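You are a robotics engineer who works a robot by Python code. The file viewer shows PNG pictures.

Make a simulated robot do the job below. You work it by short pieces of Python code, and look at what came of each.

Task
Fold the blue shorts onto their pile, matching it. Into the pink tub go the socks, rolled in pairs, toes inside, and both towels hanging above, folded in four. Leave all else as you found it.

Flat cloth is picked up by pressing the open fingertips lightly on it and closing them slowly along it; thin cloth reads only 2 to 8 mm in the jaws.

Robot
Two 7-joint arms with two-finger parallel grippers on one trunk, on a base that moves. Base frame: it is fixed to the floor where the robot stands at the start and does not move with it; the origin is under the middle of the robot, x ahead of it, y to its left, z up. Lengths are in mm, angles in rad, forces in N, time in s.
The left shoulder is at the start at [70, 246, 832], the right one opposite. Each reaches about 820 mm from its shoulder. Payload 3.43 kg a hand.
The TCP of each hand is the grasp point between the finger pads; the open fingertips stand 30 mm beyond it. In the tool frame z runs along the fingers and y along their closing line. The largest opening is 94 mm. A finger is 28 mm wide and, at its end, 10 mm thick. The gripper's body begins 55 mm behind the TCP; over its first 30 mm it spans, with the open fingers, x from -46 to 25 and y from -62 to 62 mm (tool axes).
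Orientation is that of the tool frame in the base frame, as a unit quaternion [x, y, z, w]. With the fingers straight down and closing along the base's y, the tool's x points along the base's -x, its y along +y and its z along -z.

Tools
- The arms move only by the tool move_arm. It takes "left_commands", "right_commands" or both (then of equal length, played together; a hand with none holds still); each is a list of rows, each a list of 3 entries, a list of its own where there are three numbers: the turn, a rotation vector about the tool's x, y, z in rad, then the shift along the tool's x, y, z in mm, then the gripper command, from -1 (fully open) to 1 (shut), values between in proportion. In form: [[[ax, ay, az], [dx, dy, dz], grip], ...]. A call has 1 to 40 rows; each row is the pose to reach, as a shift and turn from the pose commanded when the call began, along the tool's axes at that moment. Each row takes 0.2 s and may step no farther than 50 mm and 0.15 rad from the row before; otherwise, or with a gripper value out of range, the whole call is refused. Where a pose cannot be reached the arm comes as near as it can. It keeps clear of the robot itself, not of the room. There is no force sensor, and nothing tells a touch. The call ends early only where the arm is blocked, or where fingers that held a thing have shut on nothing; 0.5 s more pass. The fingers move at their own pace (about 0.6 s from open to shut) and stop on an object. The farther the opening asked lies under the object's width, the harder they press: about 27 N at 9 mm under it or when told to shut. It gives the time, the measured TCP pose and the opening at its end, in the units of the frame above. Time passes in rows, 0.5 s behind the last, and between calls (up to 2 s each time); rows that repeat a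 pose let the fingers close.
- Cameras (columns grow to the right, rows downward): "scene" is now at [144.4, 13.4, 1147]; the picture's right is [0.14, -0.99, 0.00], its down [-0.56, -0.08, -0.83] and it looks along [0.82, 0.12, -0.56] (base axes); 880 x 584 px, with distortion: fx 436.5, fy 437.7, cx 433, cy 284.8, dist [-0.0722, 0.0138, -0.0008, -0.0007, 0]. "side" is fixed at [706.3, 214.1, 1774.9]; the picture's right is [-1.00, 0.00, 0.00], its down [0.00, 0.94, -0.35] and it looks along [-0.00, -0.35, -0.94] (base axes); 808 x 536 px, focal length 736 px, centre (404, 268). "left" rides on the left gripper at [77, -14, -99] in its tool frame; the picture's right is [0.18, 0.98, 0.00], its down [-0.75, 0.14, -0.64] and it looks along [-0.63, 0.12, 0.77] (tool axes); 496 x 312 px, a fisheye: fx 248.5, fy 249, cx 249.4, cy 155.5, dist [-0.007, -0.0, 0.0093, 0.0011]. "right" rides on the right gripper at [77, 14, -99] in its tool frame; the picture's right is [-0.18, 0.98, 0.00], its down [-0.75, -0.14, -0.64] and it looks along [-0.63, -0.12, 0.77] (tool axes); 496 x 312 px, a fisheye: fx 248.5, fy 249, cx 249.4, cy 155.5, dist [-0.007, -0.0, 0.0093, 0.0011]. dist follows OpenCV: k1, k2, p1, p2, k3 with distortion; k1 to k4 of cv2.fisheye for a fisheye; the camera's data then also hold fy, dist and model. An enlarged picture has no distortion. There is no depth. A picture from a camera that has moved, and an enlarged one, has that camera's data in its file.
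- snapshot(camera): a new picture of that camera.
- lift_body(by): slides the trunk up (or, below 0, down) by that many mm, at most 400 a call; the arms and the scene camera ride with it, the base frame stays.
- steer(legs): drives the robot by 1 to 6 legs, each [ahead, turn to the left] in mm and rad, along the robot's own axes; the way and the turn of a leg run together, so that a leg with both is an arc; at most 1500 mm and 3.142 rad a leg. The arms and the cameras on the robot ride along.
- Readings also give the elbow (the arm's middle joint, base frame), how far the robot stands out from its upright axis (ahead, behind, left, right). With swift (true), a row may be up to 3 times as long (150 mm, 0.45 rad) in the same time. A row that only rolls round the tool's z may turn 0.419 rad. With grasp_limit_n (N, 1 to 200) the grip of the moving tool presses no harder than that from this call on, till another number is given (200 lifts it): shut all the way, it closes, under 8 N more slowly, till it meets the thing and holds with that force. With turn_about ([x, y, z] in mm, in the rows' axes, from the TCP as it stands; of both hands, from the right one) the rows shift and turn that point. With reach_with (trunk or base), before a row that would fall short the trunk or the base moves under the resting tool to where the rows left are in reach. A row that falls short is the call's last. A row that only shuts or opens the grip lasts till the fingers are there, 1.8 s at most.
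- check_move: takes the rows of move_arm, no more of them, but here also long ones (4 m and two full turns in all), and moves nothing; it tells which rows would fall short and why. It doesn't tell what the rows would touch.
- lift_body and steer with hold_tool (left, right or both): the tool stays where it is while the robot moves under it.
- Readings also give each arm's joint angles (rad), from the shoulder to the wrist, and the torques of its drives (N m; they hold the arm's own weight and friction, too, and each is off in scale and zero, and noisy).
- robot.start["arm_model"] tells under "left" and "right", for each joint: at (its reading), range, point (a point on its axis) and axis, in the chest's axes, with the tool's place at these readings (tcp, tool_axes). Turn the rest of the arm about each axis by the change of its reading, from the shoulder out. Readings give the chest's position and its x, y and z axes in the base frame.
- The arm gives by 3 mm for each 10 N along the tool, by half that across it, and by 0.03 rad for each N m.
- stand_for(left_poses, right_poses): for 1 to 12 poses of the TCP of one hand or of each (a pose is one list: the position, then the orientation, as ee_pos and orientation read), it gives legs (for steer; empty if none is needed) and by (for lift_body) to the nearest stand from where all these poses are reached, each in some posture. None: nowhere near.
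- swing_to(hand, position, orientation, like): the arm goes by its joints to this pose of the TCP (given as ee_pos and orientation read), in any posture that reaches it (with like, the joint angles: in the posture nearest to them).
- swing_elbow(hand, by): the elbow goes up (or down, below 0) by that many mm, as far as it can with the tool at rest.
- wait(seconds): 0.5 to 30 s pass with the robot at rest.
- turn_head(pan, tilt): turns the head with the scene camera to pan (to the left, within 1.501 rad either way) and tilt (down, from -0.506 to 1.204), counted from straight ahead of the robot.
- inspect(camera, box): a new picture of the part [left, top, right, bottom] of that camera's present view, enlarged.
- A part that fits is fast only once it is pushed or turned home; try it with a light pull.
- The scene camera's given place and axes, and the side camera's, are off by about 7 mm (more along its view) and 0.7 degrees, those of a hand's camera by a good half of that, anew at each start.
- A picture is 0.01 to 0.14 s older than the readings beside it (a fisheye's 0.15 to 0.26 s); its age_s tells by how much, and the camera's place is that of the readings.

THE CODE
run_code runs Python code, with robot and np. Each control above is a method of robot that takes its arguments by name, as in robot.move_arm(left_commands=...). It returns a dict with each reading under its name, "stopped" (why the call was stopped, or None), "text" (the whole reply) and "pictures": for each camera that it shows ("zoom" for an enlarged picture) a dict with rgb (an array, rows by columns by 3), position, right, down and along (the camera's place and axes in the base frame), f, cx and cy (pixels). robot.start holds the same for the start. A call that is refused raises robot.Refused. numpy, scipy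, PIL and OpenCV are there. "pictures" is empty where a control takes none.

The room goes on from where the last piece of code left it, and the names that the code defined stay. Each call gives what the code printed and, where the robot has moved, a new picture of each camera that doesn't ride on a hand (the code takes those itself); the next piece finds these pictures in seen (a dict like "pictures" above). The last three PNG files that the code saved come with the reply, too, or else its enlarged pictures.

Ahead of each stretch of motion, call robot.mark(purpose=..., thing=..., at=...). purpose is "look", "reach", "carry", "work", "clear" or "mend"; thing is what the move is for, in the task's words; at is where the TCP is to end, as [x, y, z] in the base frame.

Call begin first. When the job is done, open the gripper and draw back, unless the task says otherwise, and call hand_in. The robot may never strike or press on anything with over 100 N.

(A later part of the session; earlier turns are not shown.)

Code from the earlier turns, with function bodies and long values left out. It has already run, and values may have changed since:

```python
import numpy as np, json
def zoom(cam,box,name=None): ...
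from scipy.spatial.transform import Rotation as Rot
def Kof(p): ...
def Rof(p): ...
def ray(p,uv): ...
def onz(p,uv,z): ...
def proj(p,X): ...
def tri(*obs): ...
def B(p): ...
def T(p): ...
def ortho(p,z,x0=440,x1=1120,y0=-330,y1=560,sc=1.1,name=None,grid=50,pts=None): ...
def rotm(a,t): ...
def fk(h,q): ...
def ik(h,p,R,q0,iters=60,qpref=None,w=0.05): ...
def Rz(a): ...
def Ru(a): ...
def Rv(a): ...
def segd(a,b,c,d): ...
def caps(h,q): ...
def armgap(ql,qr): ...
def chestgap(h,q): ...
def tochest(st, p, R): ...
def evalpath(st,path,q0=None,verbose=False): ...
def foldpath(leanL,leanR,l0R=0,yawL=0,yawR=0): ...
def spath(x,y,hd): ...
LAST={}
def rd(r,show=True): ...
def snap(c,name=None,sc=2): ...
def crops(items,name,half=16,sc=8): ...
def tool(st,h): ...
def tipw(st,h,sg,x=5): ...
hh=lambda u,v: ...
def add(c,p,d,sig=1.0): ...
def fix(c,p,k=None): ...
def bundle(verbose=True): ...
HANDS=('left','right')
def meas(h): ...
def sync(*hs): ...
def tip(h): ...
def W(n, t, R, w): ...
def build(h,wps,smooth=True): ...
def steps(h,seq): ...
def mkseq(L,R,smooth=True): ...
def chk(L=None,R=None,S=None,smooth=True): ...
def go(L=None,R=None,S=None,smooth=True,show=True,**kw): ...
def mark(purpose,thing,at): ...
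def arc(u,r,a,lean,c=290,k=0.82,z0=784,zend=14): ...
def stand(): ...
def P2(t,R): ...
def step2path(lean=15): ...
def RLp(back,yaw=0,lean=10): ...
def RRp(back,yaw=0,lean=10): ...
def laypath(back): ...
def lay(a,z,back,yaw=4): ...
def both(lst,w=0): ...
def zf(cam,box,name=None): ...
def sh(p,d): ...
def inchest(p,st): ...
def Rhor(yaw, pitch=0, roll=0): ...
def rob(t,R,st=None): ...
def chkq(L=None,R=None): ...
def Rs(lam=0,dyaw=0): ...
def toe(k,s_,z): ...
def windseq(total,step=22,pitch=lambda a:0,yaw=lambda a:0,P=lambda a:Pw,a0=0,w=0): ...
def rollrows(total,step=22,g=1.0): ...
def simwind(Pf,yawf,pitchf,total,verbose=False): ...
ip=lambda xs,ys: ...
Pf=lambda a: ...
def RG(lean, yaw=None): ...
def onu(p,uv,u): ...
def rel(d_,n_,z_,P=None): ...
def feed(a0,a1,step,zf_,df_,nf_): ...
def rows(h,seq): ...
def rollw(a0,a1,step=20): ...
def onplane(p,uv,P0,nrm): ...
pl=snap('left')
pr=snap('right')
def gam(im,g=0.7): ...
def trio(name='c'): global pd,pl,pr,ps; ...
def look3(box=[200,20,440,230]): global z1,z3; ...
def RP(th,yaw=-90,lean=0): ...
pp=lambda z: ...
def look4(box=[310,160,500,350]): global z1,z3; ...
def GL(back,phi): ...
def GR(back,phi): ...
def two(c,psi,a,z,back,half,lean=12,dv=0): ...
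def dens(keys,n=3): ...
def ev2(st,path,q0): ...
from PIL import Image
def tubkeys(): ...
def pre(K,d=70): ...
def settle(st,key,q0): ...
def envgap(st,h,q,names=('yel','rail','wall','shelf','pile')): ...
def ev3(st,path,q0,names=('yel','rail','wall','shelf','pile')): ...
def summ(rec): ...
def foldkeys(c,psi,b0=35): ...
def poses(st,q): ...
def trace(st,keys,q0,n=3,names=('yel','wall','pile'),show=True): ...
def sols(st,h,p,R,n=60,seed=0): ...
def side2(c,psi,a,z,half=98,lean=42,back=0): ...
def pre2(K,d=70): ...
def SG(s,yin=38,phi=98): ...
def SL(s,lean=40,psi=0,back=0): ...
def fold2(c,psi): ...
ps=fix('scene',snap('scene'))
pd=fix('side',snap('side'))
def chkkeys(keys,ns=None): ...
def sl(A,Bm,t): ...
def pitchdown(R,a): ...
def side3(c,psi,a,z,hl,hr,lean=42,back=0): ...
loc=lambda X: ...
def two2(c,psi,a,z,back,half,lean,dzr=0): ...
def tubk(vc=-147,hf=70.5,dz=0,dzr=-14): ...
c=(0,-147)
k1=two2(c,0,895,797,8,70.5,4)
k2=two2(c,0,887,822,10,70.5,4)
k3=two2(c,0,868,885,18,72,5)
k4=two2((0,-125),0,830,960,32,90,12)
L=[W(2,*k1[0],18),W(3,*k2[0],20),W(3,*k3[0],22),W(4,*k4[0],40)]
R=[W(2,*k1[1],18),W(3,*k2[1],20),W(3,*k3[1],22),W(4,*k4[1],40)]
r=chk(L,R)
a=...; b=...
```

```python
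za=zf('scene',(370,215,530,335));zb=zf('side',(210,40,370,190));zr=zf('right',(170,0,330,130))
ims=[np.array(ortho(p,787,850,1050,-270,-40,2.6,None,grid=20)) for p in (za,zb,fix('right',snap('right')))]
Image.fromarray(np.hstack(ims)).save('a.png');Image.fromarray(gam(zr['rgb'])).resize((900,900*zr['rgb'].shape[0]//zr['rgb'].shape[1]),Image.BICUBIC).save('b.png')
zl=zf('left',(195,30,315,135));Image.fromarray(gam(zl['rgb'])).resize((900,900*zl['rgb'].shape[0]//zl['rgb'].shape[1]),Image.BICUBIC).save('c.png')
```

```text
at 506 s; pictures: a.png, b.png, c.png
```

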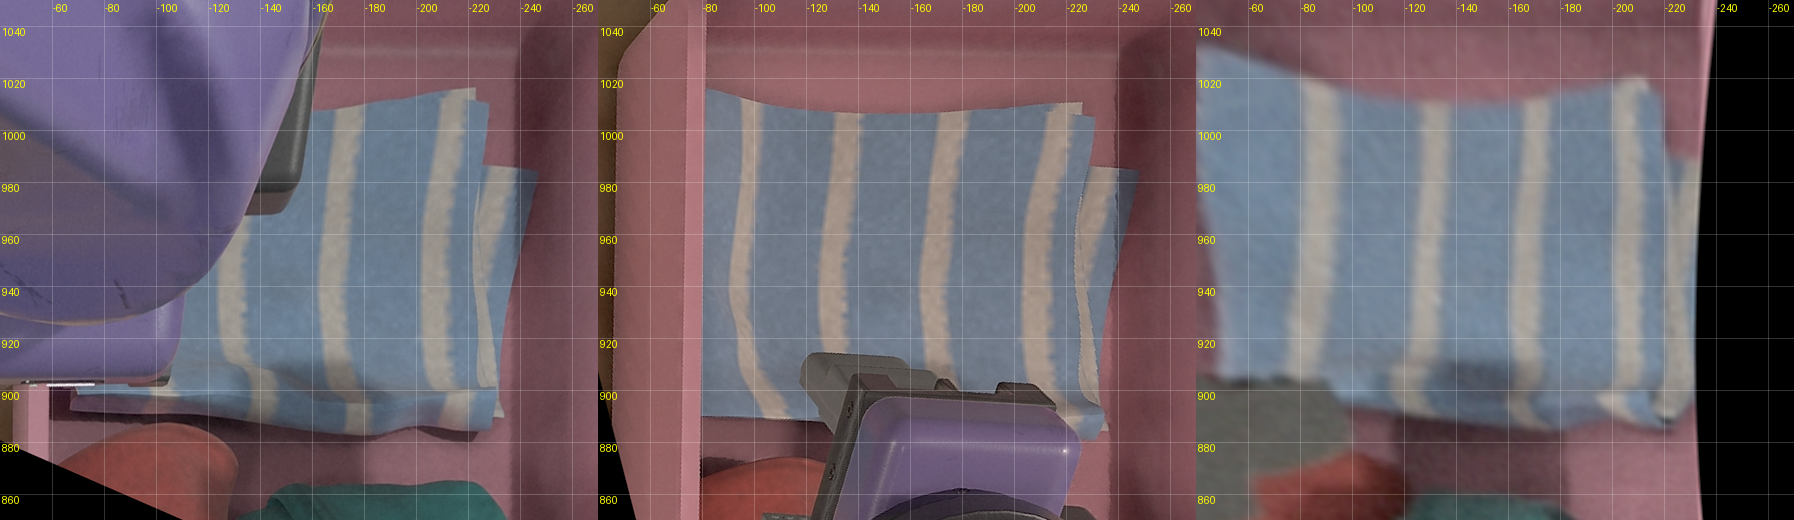

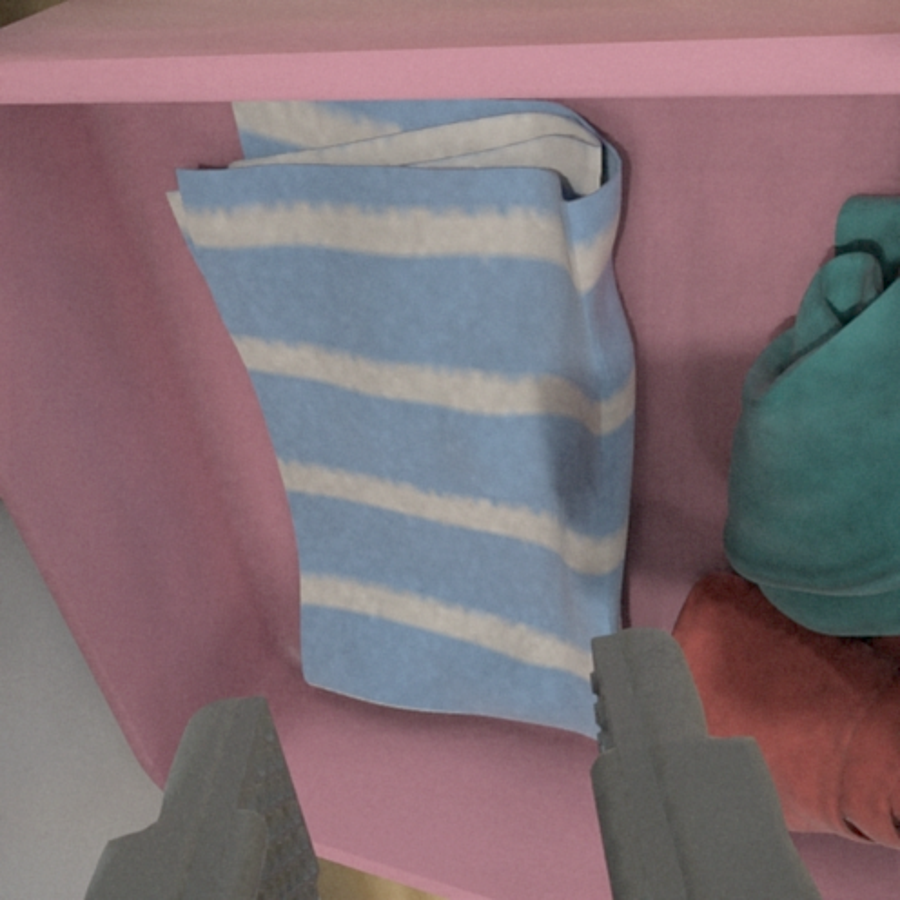

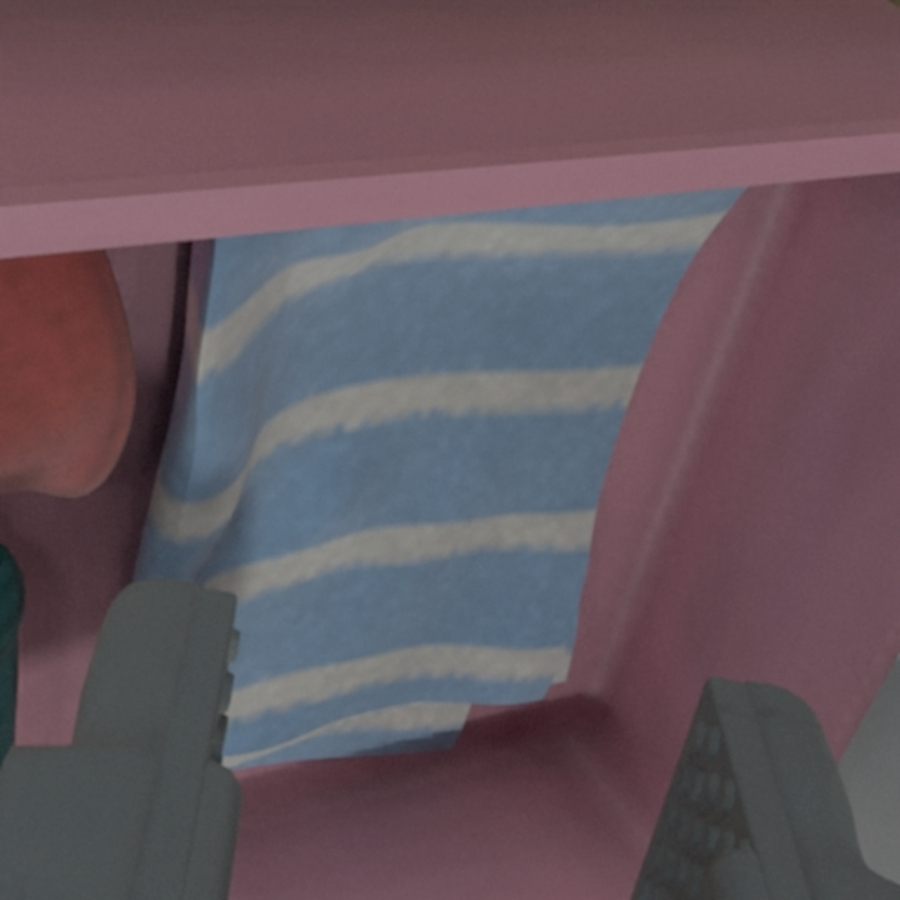

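```python
FL={1:Rz(180),-1:Rz(180)}
qc={h:np.array(LAST[h+'_joint angles']) for h in HANDS};s0=stand()
def arcst(s,L_,a):
    h=np.radians(s[2]);d=L_*np.sinc(a/2/np.pi)
    return (s[0]+d*np.cos(h+a/2),s[1]+d*np.sin(h+a/2),s[2]+np.degrees(a),s[3])
KY2=((np.array([950,386,1075.]),SG(1,45,102)),(np.array([950,186,1070.]),SG(-1,45,102)))
def ykeys(c,psi):
    m=np.array([c[0],c[1],0])+Rz(psi)@[82,0,0]
    return [pre2(KY2,75),KY2,side2((0,283),0,770,1180,96,58,25),side2((0,270),0,650,1170,96,55,8),side2(c,psi,-22,1090,96,52),side2(c,psi,160,900,98,46),side2(c,psi,14,796,104,42),side2(c,psi,14,840,138,36),
      (two(m+[0,40,0],psi-180+178,0,870,0,70,12)[0],two(m,psi-90,0,860,0,75,15)[1]),two(m,psi-90,0,830,0,70,9.5),two(m,psi-90,0,784,0,70,9.5),two((735,140),-38,0,985,8,70,9.5),two((775,40),15,0,1002,20,70,9.5)]
for a in (0.257,0.40):
    st=arcst(s0,-146,a);print(np.round(st,1));k0=poses(st,qc);print(k0[0][0],k0[1][0],[round(np.degrees(Rot.from_matrix(k0[i][1].T@KY2[i][1]).magnitude())) for i in (0,1)])
    o=trace(st,[k0]+ykeys((665,210),10),qc,2,('wall','pile','nsh','rail'))
```

```text
[ 205.8  124.3    0.  1102.9]
[708.55 109.51 958.13] [753.66 -65.44 957.15] [68, 74]
[0, 0, 202, 206, 1154, 155] [2.6, 0.8, 0.5, 2.0, -1.3, -0.3, -0.1] [1.9, 0.9, 1.3, 1.8, -1.2, -0.6, -0.5]
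[0, 0, 268, 232, 1088, 3] [1.8, 1.2, 1.4, 1.4, 0.0, -0.7, -1.4] [1.5, 0.6, 1.7, 1.6, -2.2, -0.3, 0.6]
[0, 0, 216, 224, 1092, 2] [1.7, 1.1, 1.4, 1.3, 0.0, -0.6, -1.4] [1.5, 0.5, 1.7, 1.4, -2.2, -0.3, 0.6]
[0, 0, 164, 210, 1103, 17] [1.7, 1.0, 1.4, 1.2, 0.1, -0.6, -1.4] [1.6, 0.4, 1.6, 1.2, -2.1, -0.2, 0.5]
[0, 0, 161, 215, 1176, 42] [2.2, 1.1, 1.0, 1.4, -0.1, -1.0, -0.4] [1.9, 0.5, 1.5, 1.5, -1.2, -0.6, 0.5]
[0, 0, 159, 212, 1199, 92] [2.4, 1.0, 0.9, 1.4, 0.2, -1.5, 0.3] [1.9, 0.6, 1.6, 1.5, -0.6, -0.9, 0.9]
[0, 0, 159, 202, 1205, 146] [2.6, 1.2, 0.8, 1.6, 0.1, -1.5, 0.6] [2.0, 0.7, 1.5, 1.7, -0.6, -1.0, 1.1]
[0, 0, 158, 160, 1181, 197] [2.7, 1.3, 0.8, 1.8, 0.1, -1.6, 0.9] [2.1, 0.7, 1.5, 1.9, -0.5, -1.0, 1.2]
[0, 0, 157, 178, 1162, 219] [2.7, 1.4, 0.8, 2.0, -0.1, -1.5, 1.0] [2.0, 0.8, 1.5, 1.8, -0.4, -1.1, 1.1]
[0, 0, 158, 181, 1151, 195] [2.6, 1.4, 0.8, 2.1, -0.3, -1.3, 1.1] [1.9, 0.8, 1.5, 1.8, -0.3, -1.3, 1.0]
[0, 0, 159, 231, 1140, 130] [2.3, 1.2, 0.8, 1.8, -0.2, -1.1, 0.7] [1.7, 0.6, 1.4, 1.4, -0.3, -1.3, 0.8]
[0, 0, 160, 193, 1090, 73] [1.9, 0.9, 0.9, 1.4, -0.1, -1.1, 0.4] [1.5, 0.2, 1.4, 0.7, -0.3, -1.5, 0.6]
[0, 0, 166, 221, 1087, 83] [2.0, 1.0, 0.7, 1.7, -0.3, -0.9, 0.4] [1.5, 0.5, 1.3, 1.3, -0.5, -1.1, 0.6]
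[0, 0, 171, 215, 1081, 7] [2.1, 1.1, 0.6, 2.0, -0.5, -0.6, 0.4] [1.5, 0.7, 1.2, 1.6, -0.7, -0.9, 0.6]
[0, 0, 205, 217, 1102, 18] [2.2, 1.2, 0.5, 2.0, -0.6, -0.7, 0.5] [1.6, 0.7, 1.2, 1.6, -0.7, -1.0, 0.7]
[0, 0, 238, 220, 1120, 40] [2.4, 1.2, 0.4, 2.0, -0.6, -0.8, 0.6] [1.7, 0.7, 1.2, 1.7, -0.7, -1.0, 0.7]
[0, 0, 134, 192, 1184, 111] [2.2, 1.0, 0.7, 1.8, -0.6, -1.1, 0.1] [2.0, 0.4, 1.0, 1.8, -1.0, -0.9, 1.3]
[0, 0, 33, 128, 1192, 176] [2.1, 0.8, 0.9, 1.7, -0.8, -1.3, -0.4] [2.1, -0.1, 1.0, 1.6, -1.0, -1.1, 1.6]
[0, 0, 41, 137, 1156, 162] [1.8, 0.6, 1.1, 1.3, -0.6, -1.5, -1.1] [2.1, -0.1, 1.0, 1.6, -0.9, -1.1, 1.6]
[0, 0, 33, 144, 1113, 141] [1.6, 0.2, 1.2, 0.9, -0.6, -1.8, -1.8] [2.0, -0.1, 1.0, 1.5, -0.9, -1.1, 1.6]
[0, 0, 33, 148, 1101, 141] [1.6, 0.2, 1.2, 0.8, -0.7, -1.7, -1.9] [1.9, -0.1, 1.0, 1.5, -1.0, -1.1, 1.6]
[0, 0, 32, 153, 1088, 141] [1.6, 0.2, 1.2, 0.8, -0.7, -1.7, -1.9] [1.9, -0.1, 0.9, 1.5, -1.0, -1.1, 1.6]
[0, 0, 67, 163, 1155, 123] [1.8, 0.4, 1.2, 1.2, -0.6, -1.6, -1.4] [2.1, 0.2, 1.1, 1.7, -1.0, -1.3, 1.2]
[0, 0, 76, 169, 1215, 111] [2.0, 0.4, 1.2, 1.3, -0.5, -1.6, -1.0] [2.2, 0.5, 1.2, 1.8, -0.8, -1.5, 0.8]
[0, 0, 61, 178, 1211, 156] [2.2, 0.4, 1.1, 1.5, -0.7, -1.3, -0.5] [2.1, 0.7, 1.3, 1.8, -0.9, -1.5, 0.1]
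[0, 0, 76, 140, 1175, 147] [2.4, 0.1, 0.9, 1.6, -0.7, -1.2, 0.2] [1.9, 0.8, 1.4, 1.6, -0.9, -1.5, -0.6]
[ 205.4  113.9    8.2 1102.9]
[705.13 170.92 958.13] [774.71   4.18 957.15] [69, 78]
[0, 0, 199, 210, 1148, 145] [2.4, 0.7, 0.7, 1.9, -1.1, -0.3, -0.2] [1.9, 1.1, 1.3, 1.9, -1.3, -0.6, -0.4]
[0, 0, 268, 241, 1089, 3] [1.6, 0.9, 1.6, 1.2, -0.1, -0.8, -1.3] [1.5, 0.9, 1.7, 1.8, -2.4, -0.4, 0.8]
[0, 0, 216, 241, 1087, 2] [1.6, 0.8, 1.6, 1.1, -0.1, -0.8, -1.3] [1.5, 0.7, 1.7, 1.6, -2.4, -0.4, 0.8]
[0, 0, 164, 234, 1088, 17] [1.6, 0.7, 1.6, 1.0, -0.1, -0.7, -1.3] [1.5, 0.6, 1.7, 1.4, -2.3, -0.3, 0.7]
[0, 0, 161, 231, 1166, 42] [2.0, 0.8, 1.3, 1.2, -0.1, -1.1, -0.4] [1.8, 0.7, 1.5, 1.6, -1.4, -0.6, 0.7]
[0, 0, 159, 224, 1188, 92] [2.2, 0.8, 1.2, 1.2, 0.2, -1.6, 0.3] [1.9, 0.8, 1.6, 1.7, -0.7, -0.9, 1.0]
[0, 0, 159, 203, 1198, 146] [2.3, 1.0, 1.1, 1.4, 0.2, -1.6, 0.5] [2.0, 0.9, 1.6, 1.8, -0.7, -1.0, 1.2]
[0, 0, 158, 150, 1204, 197] [2.4, 1.1, 1.1, 1.6, 0.1, -1.6, 0.8] [2.1, 0.9, 1.6, 2.0, -0.6, -1.0, 1.4]
[0, 0, 157, 168, 1179, 219] [2.4, 1.2, 1.0, 1.8, -0.0, -1.4, 0.8] [2.0, 1.0, 1.6, 2.0, -0.5, -1.1, 1.2]
[0, 0, 158, 196, 1159, 195] [2.4, 1.2, 1.0, 2.0, -0.2, -1.2, 0.9] [1.9, 1.0, 1.5, 1.9, -0.4, -1.2, 1.1]
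[0, 0, 159, 250, 1135, 130] [2.1, 0.9, 1.0, 1.7, -0.2, -1.1, 0.6] [1.7, 0.8, 1.5, 1.6, -0.4, -1.2, 0.9]
[0, 0, 160, 224, 1094, 73] [1.8, 0.6, 1.0, 1.2, -0.1, -1.2, 0.4] [1.6, 0.5, 1.4, 1.1, -0.4, -1.3, 0.6]
[0, 0, 166, 246, 1087, 83] [1.8, 0.8, 0.9, 1.5, -0.2, -0.9, 0.4] [1.5, 0.7, 1.4, 1.5, -0.6, -1.1, 0.7]
[0, 0, 171, 236, 1080, 7] [1.9, 0.9, 0.8, 1.8, -0.5, -0.7, 0.4] [1.5, 0.9, 1.2, 1.8, -0.8, -0.8, 0.7]
[0, 0, 205, 238, 1098, 18] [2.0, 1.0, 0.7, 1.9, -0.5, -0.8, 0.5] [1.6, 0.9, 1.2, 1.8, -0.8, -0.9, 0.8]
[0, 0, 238, 241, 1113, 40] [2.1, 1.0, 0.7, 1.9, -0.5, -0.9, 0.6] [1.7, 0.9, 1.2, 1.8, -0.8, -1.0, 0.8]
[0, 0, 134, 201, 1174, 111] [2.0, 0.8, 0.9, 1.7, -0.5, -1.2, 0.1] [1.9, 0.6, 1.1, 1.9, -1.1, -1.0, 1.4]
[0, 0, 33, 157, 1175, 176] [1.9, 0.6, 1.0, 1.5, -0.7, -1.3, -0.5] [2.0, 0.1, 1.0, 1.8, -1.1, -1.2, 1.8]
[0, 0, 41, 166, 1132, 162] [1.7, 0.3, 1.2, 1.1, -0.6, -1.6, -1.2] [2.0, 0.1, 1.0, 1.7, -1.1, -1.2, 1.8]
[0, 0, -15, 157, 1081, 141] [1.5, -0.2, 1.3, 0.3, -0.6, -1.9, -2.0] [1.9, 0.1, 1.0, 1.7, -1.0, -1.2, 1.7]
[2, 0, -22, 151, 1067, 142] [1.5, -0.2, 1.3, 0.2, -0.6, -1.9, -2.1] [1.9, 0.1, 1.0, 1.6, -1.1, -1.2, 1.7]
[7, 0, -10, 156, 1062, 147] [1.5, -0.2, 1.2, 0.3, -0.7, -1.8, -2.1] [1.9, 0.1, 1.0, 1.6, -1.1, -1.2, 1.7]
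[0, 0, 67, 177, 1137, 123] [1.7, 0.1, 1.3, 0.9, -0.6, -1.7, -1.5] [2.1, 0.4, 1.1, 1.9, -1.0, -1.3, 1.3]
[0, 0, 76, 175, 1201, 111] [1.9, 0.2, 1.3, 1.1, -0.5, -1.7, -1.1] [2.2, 0.6, 1.2, 2.0, -0.8, -1.6, 0.9]
[0, 0, 61, 161, 1198, 156] [2.1, 0.2, 1.1, 1.4, -0.6, -1.3, -0.5] [2.1, 0.9, 1.3, 1.9, -1.0, -1.6, 0.3]
[0, 0, 76, 124, 1166, 147] [2.3, -0.0, 1.0, 1.4, -0.7, -1.2, 0.1] [2.0, 1.0, 1.4, 1.8, -1.0, -1.5, -0.5]
at 506 s; pictures: none, as the robot has not moved
```

```python
mark('reach','yellow towel',(950,186,1070));r=robot.steer(legs=[[-146,0.257]]);rd(r);sync();print(stand());trio()
z2=zf('side',(20,170,220,490),'z2')
```

```text
t 508.4 stopped None base [237.1, 67.5, -0.261] chest [233.5, 66.9, 1102.9]
left tcp [694.4 111.1 982.9] tip [710.9 109.  957.9] open 40.4 q [2.74, -0.15, 0.68, 1.96, -0.94, -0.56, 0.32] elb [ 409.  311. 1355.]
right tcp [743.4 -75.3 982.5] tip [756.7 -65.2 957.6] open 39.9 q [1.99, 1.13, 1.22, 2.02, -1.25, -1.1, -0.68] elb [ 417. -372. 1153.]
(np.float64(208.44663065948123), np.float64(124.6910669082185), np.float64(-0.03400076241665669), np.float64(1102.9))
at 508 s; pictures: scene, side, c.png, z2.png
```

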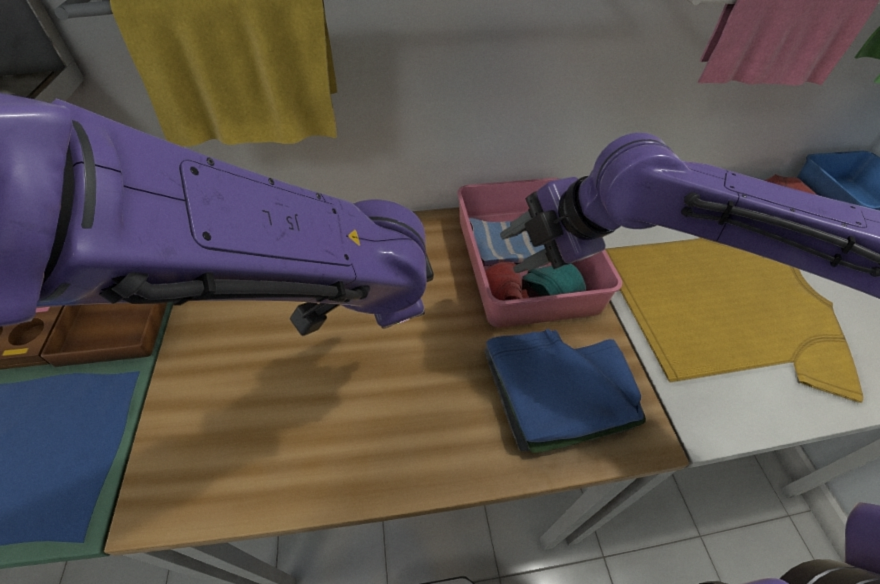

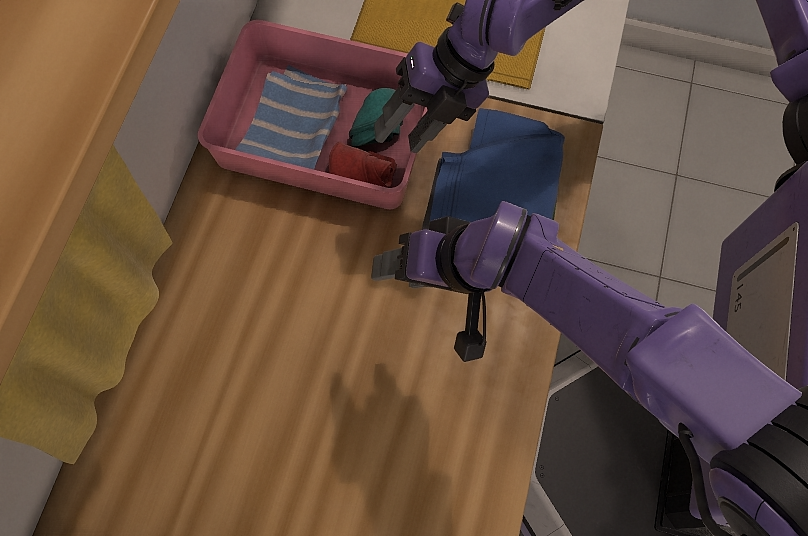

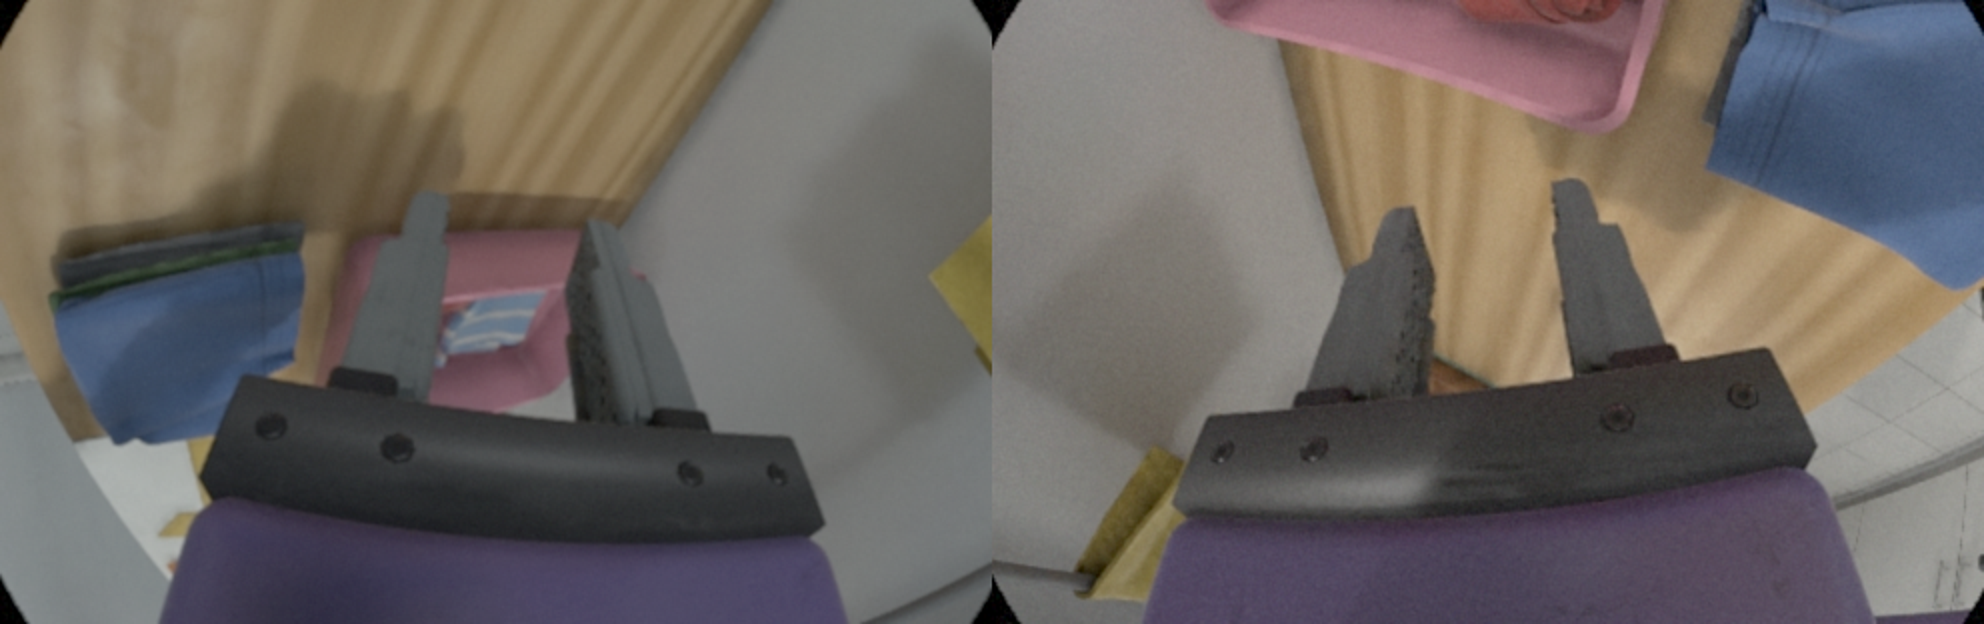

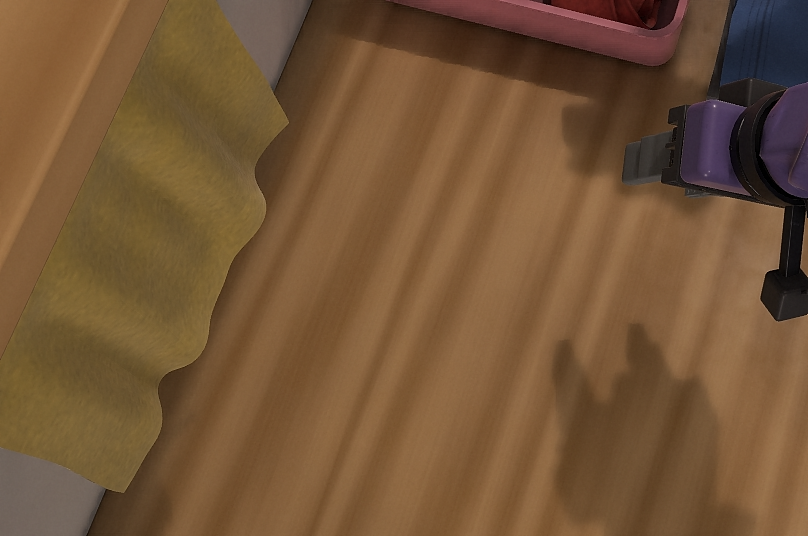

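```python
z1=zf('scene',(140,30,360,175),'z1')
fs=fix('scene',ps)
X,e=tri((fs,(165.5,147.5)),(z2,(124,492)));print(T(X),e)
X,e=tri((fs,(336.5,138)),(z2,(289,122)),(fix('left',pl),hh(930,277)));print(T(X),e)
hem=np.array([(289,122),(270,143),(255,168),(266,207),(240,250),(215,305),(205,355),(160,385),(161,425),(140,465),(124,492)],float)
print(np.array([T(onz(z2,h,z)) for h,z in zip(hem,np.linspace(1053,1061,len(hem)))]).round())
```

```text
[ 942.33  408.95 1062.8 ] [4.5, 4.5]
[ 939.18  167.22 1051.1 ] [1.5, 0.8, 1.7]
[[ 939.  168. 1053.]
 [ 945.  185. 1054.]
 [ 948.  203. 1055.]
 [ 932.  225. 1055.]
 [ 937.  255. 1056.]
 [ 938.  291. 1057.]
 [ 932.  321. 1058.]
 [ 951.  344. 1059.]
 [ 941.  365. 1059.]
 [ 943.  389. 1060.]
 [ 946.  405. 1061.]]
at 508 s; pictures: z1.png
```

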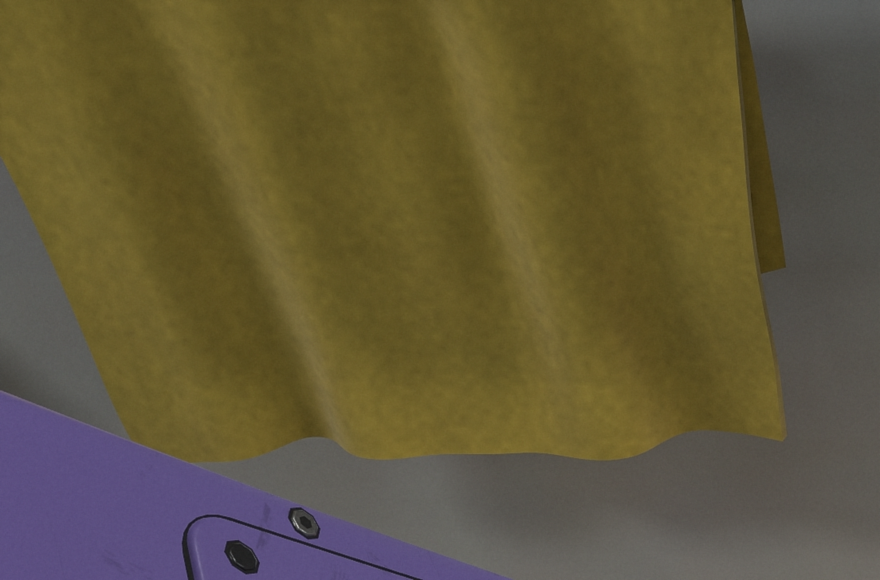

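```python
KY2=((np.array([956,385,1074.]),SG(1,47,100)),(np.array([950,186,1064.]),SG(-1,46,102)))
P=((np.array([896,418,1080.]),SG(1,44,100)),(np.array([899,136,1075.]),SG(-1,44,102)))
qc={h:np.array(LAST[h+'_joint angles']) for h in HANDS};k0=tuple((tip(h),meas(h)[1]) for h in ('left','right'))
o=trace(stand(),[k0,P,KY2],qc,4,('wall','pile','nsh','rail'))
L=[W(13,*P[0],66)];R=[W(13,*P[1],62)]
r=chk(L,R);print(chkkeys([P]+ykeys((665,210),10)[1:],[3]*13))
if 'every row' in r['text']:
    mark('reach','yellow towel',KY2[1][0]);go(L,R);trio()
```

```text
[0, 0, 162, 107, 1154, 155] [2.8, 0.1, 0.4, 2.1, -1.3, -0.1, 0.3] [1.9, 1.0, 1.3, 1.9, -1.2, -0.9, -0.6]
[0, 0, 191, 160, 1153, 156] [2.8, 0.4, 0.2, 2.0, -1.7, 0.2, 0.4] [1.9, 0.9, 1.3, 1.8, -1.3, -0.6, -0.4]
[0, 0, 219, 203, 1162, 110] [2.7, 0.6, 0.1, 1.8, -2.0, 0.6, 0.5] [1.9, 0.8, 1.2, 1.7, -1.6, -0.3, 0.0]
[0, 0, 246, 225, 1085, 15] [2.5, 0.7, 0.1, 1.5, -2.1, 1.0, 0.5] [1.5, 0.6, 1.7, 1.6, -2.3, -0.3, 0.7]
[0, 0, 225, 220, 1088, 10] [2.4, 0.6, 0.1, 1.4, -2.1, 1.0, 0.6] [1.5, 0.6, 1.7, 1.5, -2.3, -0.3, 0.7]
[0, 0, 205, 215, 1093, 10] [2.4, 0.6, 0.1, 1.3, -2.1, 1.0, 0.6] [1.5, 0.5, 1.6, 1.4, -2.2, -0.3, 0.6]
[0, 0, 184, 211, 1100, 14] [2.3, 0.5, 0.1, 1.3, -2.1, 1.1, 0.6] [1.6, 0.5, 1.6, 1.4, -2.2, -0.2, 0.6]
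[0, 0, 164, 207, 1112, 7] [2.2, 0.5, 0.1, 1.2, -2.1, 1.1, 0.6] [1.6, 0.4, 1.5, 1.3, -2.1, -0.1, 0.5]
{'left': (13, (np.float64(30.6), 0.094)), 'right': (13, (np.float64(20.1), 0.1))}
every row is in reach
every row is in reach
t 511.9 stopped None base [237.1, 67.5, -0.261] chest [233.1, 67.5, 1102.9]
left tcp [ 873.9  439.2 1083.9] tip [ 895.5  418.7 1080.2] open 65.8 q [1.65, 1.21, 1.48, 1.49, -0.06, -0.57, -1.34] elb [ 407.  632. 1111.]
right tcp [ 877.1  116.1 1079.4] tip [ 898.8  136.5 1075. ] open 62.9 q [1.47, 0.64, 1.71, 1.62, -2.31, -0.36, 0.7] elb [ 526. -271. 1081.]
 err left [-0.6  0.6  0.3] tq [12.38, -1.24, 10.18, -0.01, 0.43, 0.52, -0.02]
 err right [-0.3  0.5  0.1] tq [17.33, 0.99, 10.02, -1.23, -0.39, 0.52, 0.03]
at 512 s; pictures: scene, side, c.png
```

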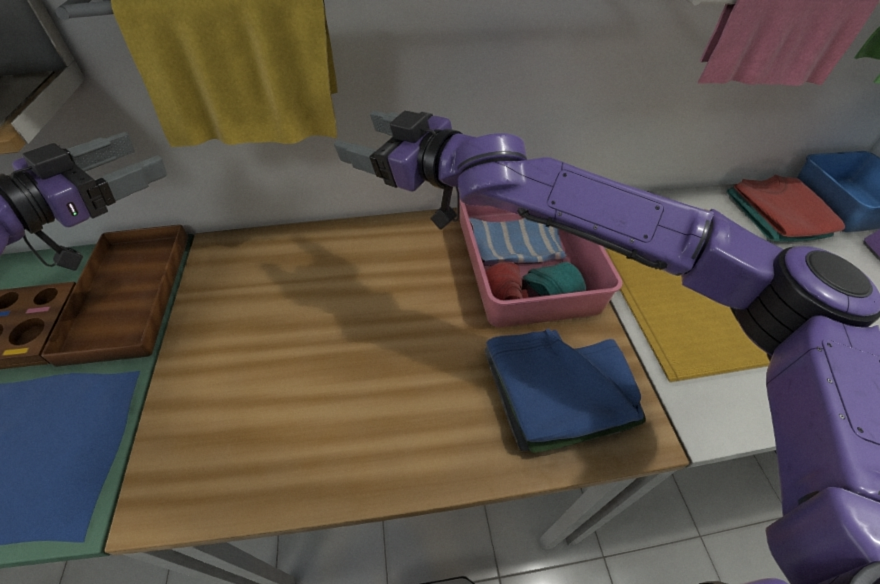

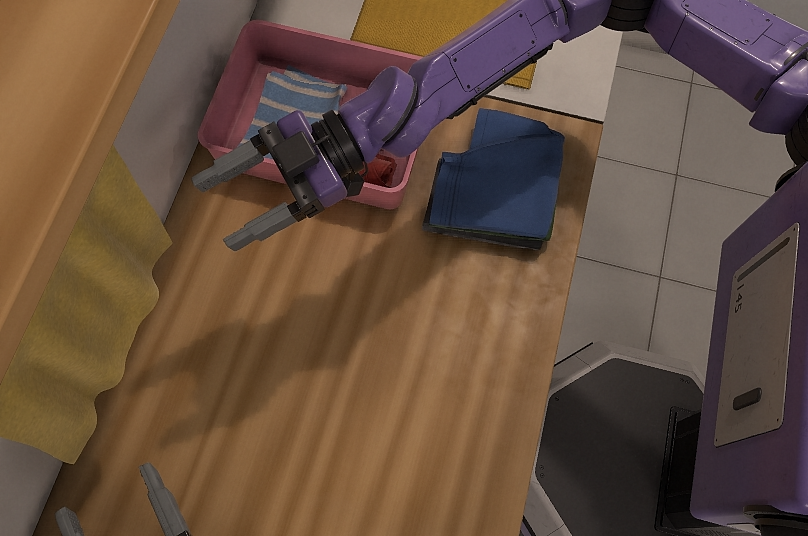

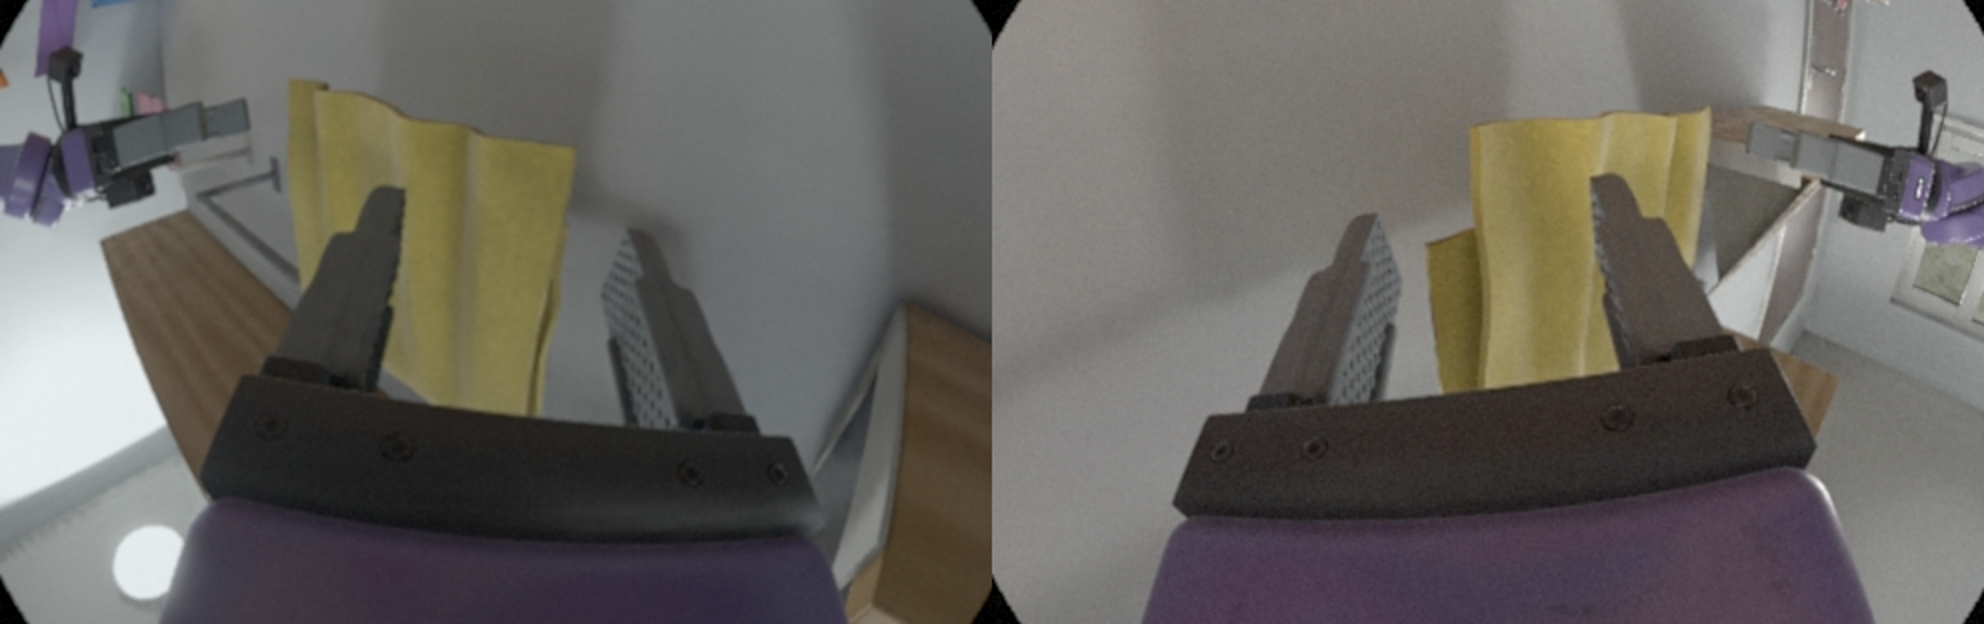

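```python
fl,fr,fs,fd=fix('left',pl),fix('right',pr),fix('scene',ps),fix('side',pd)
for nm,obs in (('L',[(fl,hh(574,150)),(fr,hh(717,107)),(z2,(124,492))]),('R',[(fl,hh(290,79)),(fr,hh(480,127)),(z2,(289,122))]),('bR',[(fr,hh(434,244)),(z1,(785,267))])):
    X,e=tri(*obs);print(nm,T(X),e)
for v in (395,402): print(onplane(fl,np.array([hh(568,226)]),np.array([0,v,0.]),np.array([0,1.,0])))
```

```text
L [ 945.54  405.05 1062.5 ] [0.2, 0.3, 0.3]
R [ 939.45  166.98 1052.4 ] [1.2, 1.2, 0.9]
bR [ 966.41  158.22 1106.3 ] [0.2, 0.2]
[[ 962.91  395.   1102.69]]
[[ 952.28  402.   1097.52]]
at 512 s; pictures: none, as the robot has not moved
```

```python
L=[W(4,(954,384,1075.5),SG(1,50,100),64),W(5,(946,384,1075.5),SG(1,53,100),0),W(2,(946,384,1075.5),SG(1,53,100),0)]
R=[W(4,(951,185,1065),SG(-1,42,104),58),W(5,(944,186,1065),SG(-1,42,104),0),W(2,(944,186,1065),SG(-1,42,104),0)]
r=chk(L,R)
if 'every row' in r['text']:
    mark('reach','yellow towel',(944,186,1065));go(L,R);trio()
    a=zoom('left',(215,55,325,145));b=zoom('right',(195,55,305,145));Image.fromarray(np.hstack([gam(a['rgb']),gam(b['rgb'])])).save('a.png')
```

```text
{'left': (11, (np.float64(24.8), 0.026)), 'right': (11, (np.float64(26.1), 0.012))}
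every row is in reach
t 514.2 stopped None base [237.2, 67.5, -0.261] chest [233.0, 67.4, 1102.9]
left tcp [ 927.6  407.7 1079.8] tip [ 945.8  384.2 1075.6] open 3.1 q [1.61, 0.91, 1.51, 1.08, 0.07, -0.89, -1.31] elb [ 478.  583. 1109.]
right tcp [ 921.6  167.  1069.9] tip [ 944.   186.4 1065. ] open 4.0 q [1.49, 0.39, 1.69, 1.33, -2.32, -0.35, 0.67] elb [ 555. -205. 1083.]
 err left [-0.3  0.1  0.1] tq [15.47, -1.64, 9.13, -0.57, 0.73, 0.34, 0.01]
 err right [-0.1  0.5  0. ] tq [18.87, 0.96, 9.27, -0.65, -0.33, 0.5, 0.05]
at 515 s; pictures: scene, side, c.png, a.png
```

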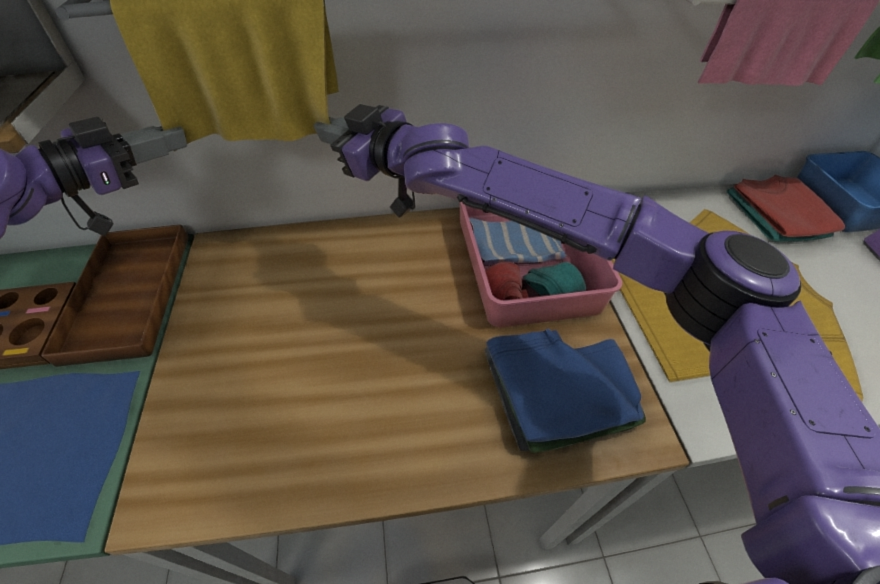

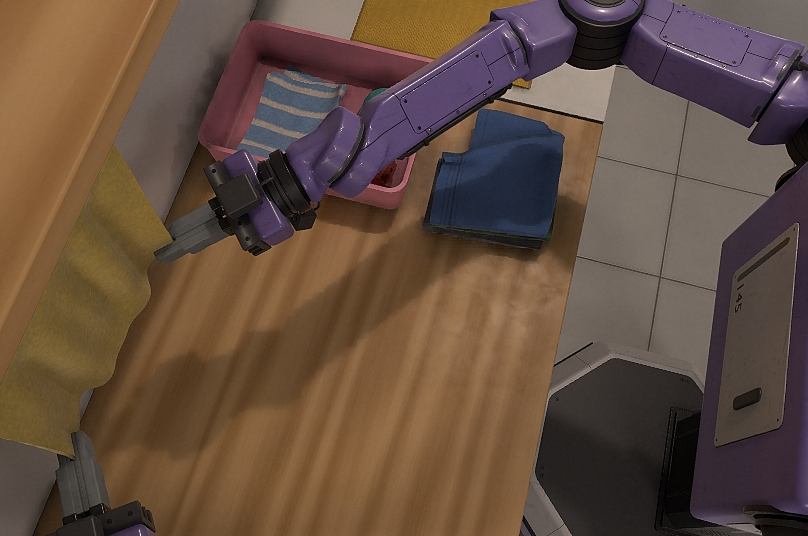

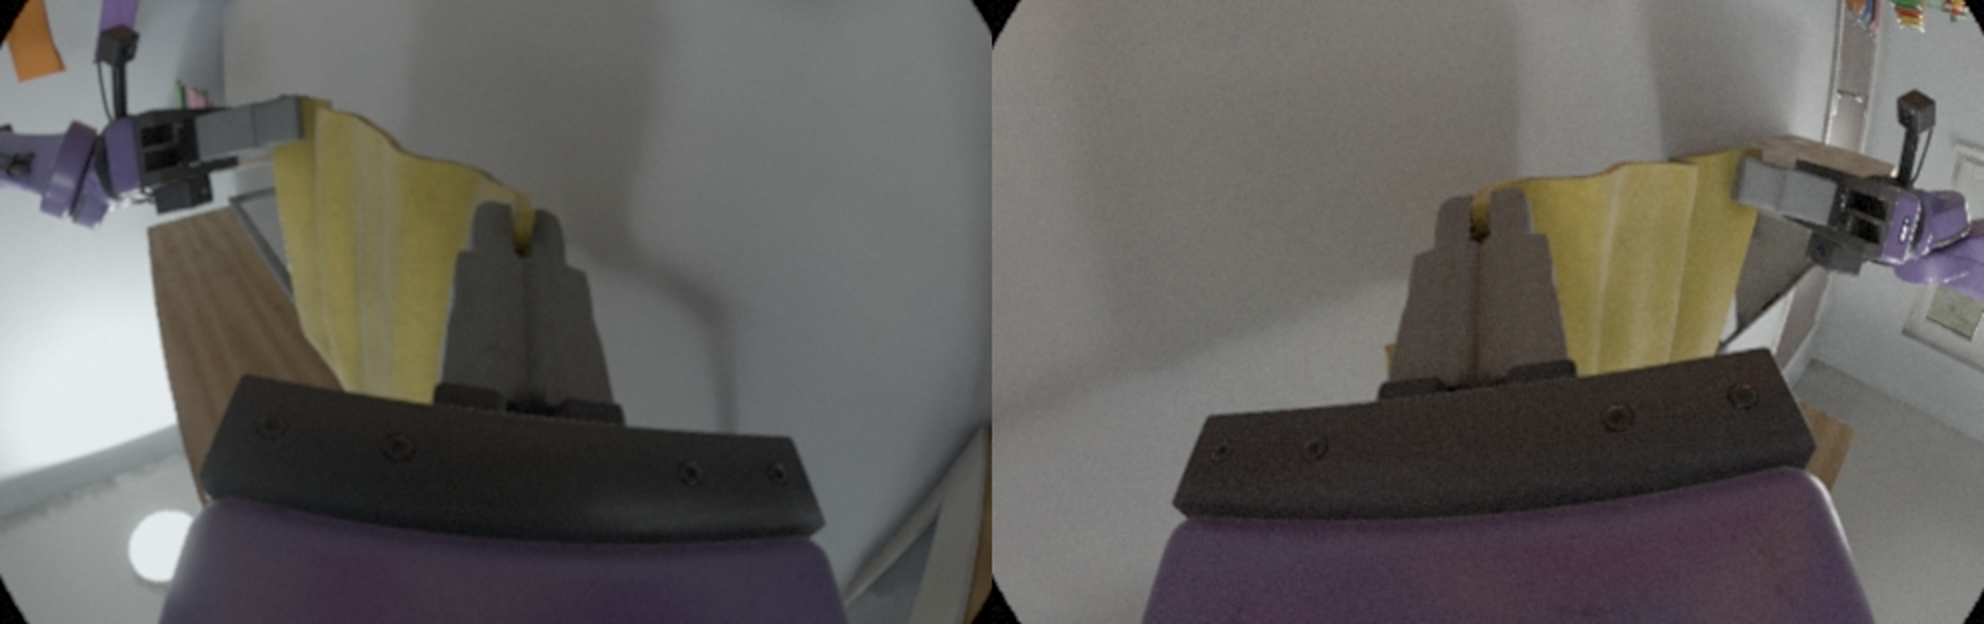

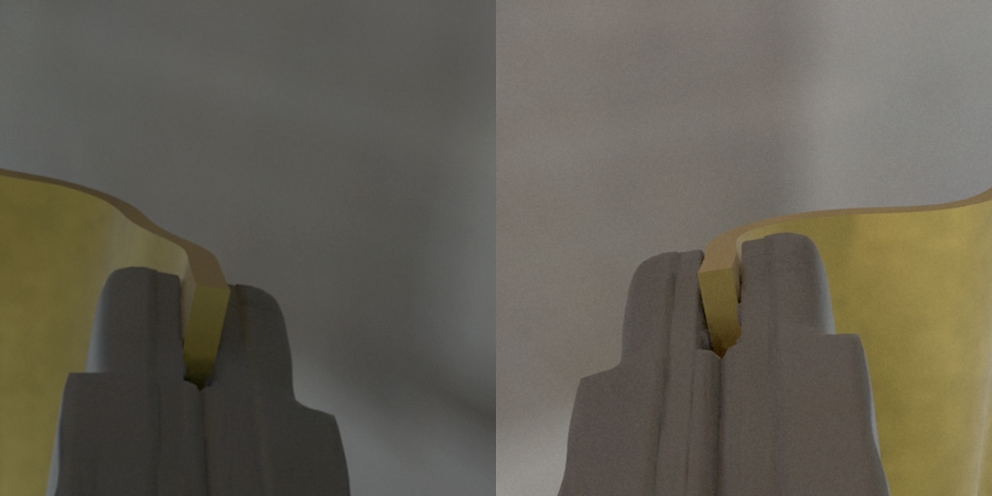

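```python
qc={h:np.array(LAST[h+'_joint angles']) for h in HANDS};k0=tuple((tip(h),meas(h)[1]) for h in ('left','right'))
kA=side2((0,285),0,770,1170,99,58,25);kB=side2((0,268),3,622,1165,99,55,5)
k1=((np.array([897,384,1088.]),sl(k0[0][1],kA[0][1],0.22)),(np.array([897,186,1083.]),pitchdown(sl(k0[1][1],kA[1][1],0.18),8)))
o=trace(stand(),[k0,k1,kA,kB],qc,3,('wall','pile','nsh','rail'))
L,R=both([(4,k1),(9,kA),(8,kB)],0)
r=chk(L,R)
if 'every row' in r['text']:
    mark('carry','yellow towel',kB[1][0]);go(L,R);trio()
```

```text
[0, 0, 162, 214, 1110, 9] [1.7, 1.0, 1.5, 1.2, 0.0, -0.9, -1.2] [1.6, 0.4, 1.6, 1.4, -2.1, -0.4, 0.7]
[0, 0, 162, 214, 1129, 20] [1.7, 1.0, 1.4, 1.2, 0.0, -0.9, -1.1] [1.7, 0.4, 1.5, 1.4, -1.9, -0.5, 0.7]
[0, 0, 162, 214, 1137, 22] [1.8, 1.1, 1.3, 1.3, -0.0, -0.9, -0.9] [1.8, 0.4, 1.5, 1.4, -1.7, -0.6, 0.6]
[0, 0, 163, 214, 1162, 38] [2.0, 1.1, 1.2, 1.4, -0.1, -1.0, -0.4] [1.8, 0.5, 1.6, 1.5, -1.3, -0.7, 0.7]
[0, 0, 164, 215, 1175, 61] [2.2, 1.1, 1.1, 1.4, -0.1, -1.3, 0.0] [1.8, 0.5, 1.6, 1.5, -1.0, -0.9, 0.8]
[0, 0, 165, 217, 1179, 90] [2.3, 1.1, 1.1, 1.4, 0.1, -1.5, 0.4] [1.9, 0.6, 1.7, 1.5, -0.7, -1.0, 0.9]
[0, 0, 165, 208, 1177, 135] [2.4, 1.3, 1.1, 1.6, 0.0, -1.6, 0.6] [1.9, 0.6, 1.7, 1.7, -0.7, -1.0, 1.1]
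[0, 0, 165, 182, 1156, 183] [2.5, 1.4, 1.1, 1.7, -0.0, -1.7, 0.9] [2.0, 0.7, 1.6, 1.8, -0.6, -1.0, 1.2]
[0, 0, 164, 143, 1130, 229] [2.5, 1.5, 1.1, 1.9, 0.0, -1.8, 1.1] [2.0, 0.7, 1.6, 1.9, -0.5, -1.0, 1.3]
{'left': (21, (np.float64(21.1), 0.1)), 'right': (21, (np.float64(19.0), 0.105))}
every row is in reach
t 519.5 stopped None base [237.1, 67.5, -0.261] chest [233.2, 67.2, 1102.3]
left tcp [ 613.6  423.8 1182.7] tip [ 616.3  399.4 1165.5] open 3.0 q [2.58, 1.52, 1.08, 1.85, 0.02, -1.81, 1.13] elb [ 312.  658. 1131.]
right tcp [ 626.   177.9 1182.1] tip [ 626.3  202.5 1164.9] open 3.9 q [1.96, 0.67, 1.7, 1.87, -0.58, -1.05, 1.39] elb [ 504. -278. 1198.]
 err left [ 0.4 -0.1  0.6] tq [6.41, -9.94, 8.36, -1.33, 0.75, 0.76, 0.1]
 err right [-0.1  0.9 -0. ] tq [13.42, 0.81, 8.74, -5.28, 0.24, 0.63, 0.05]
at 520 s; pictures: scene, side, c.png
```

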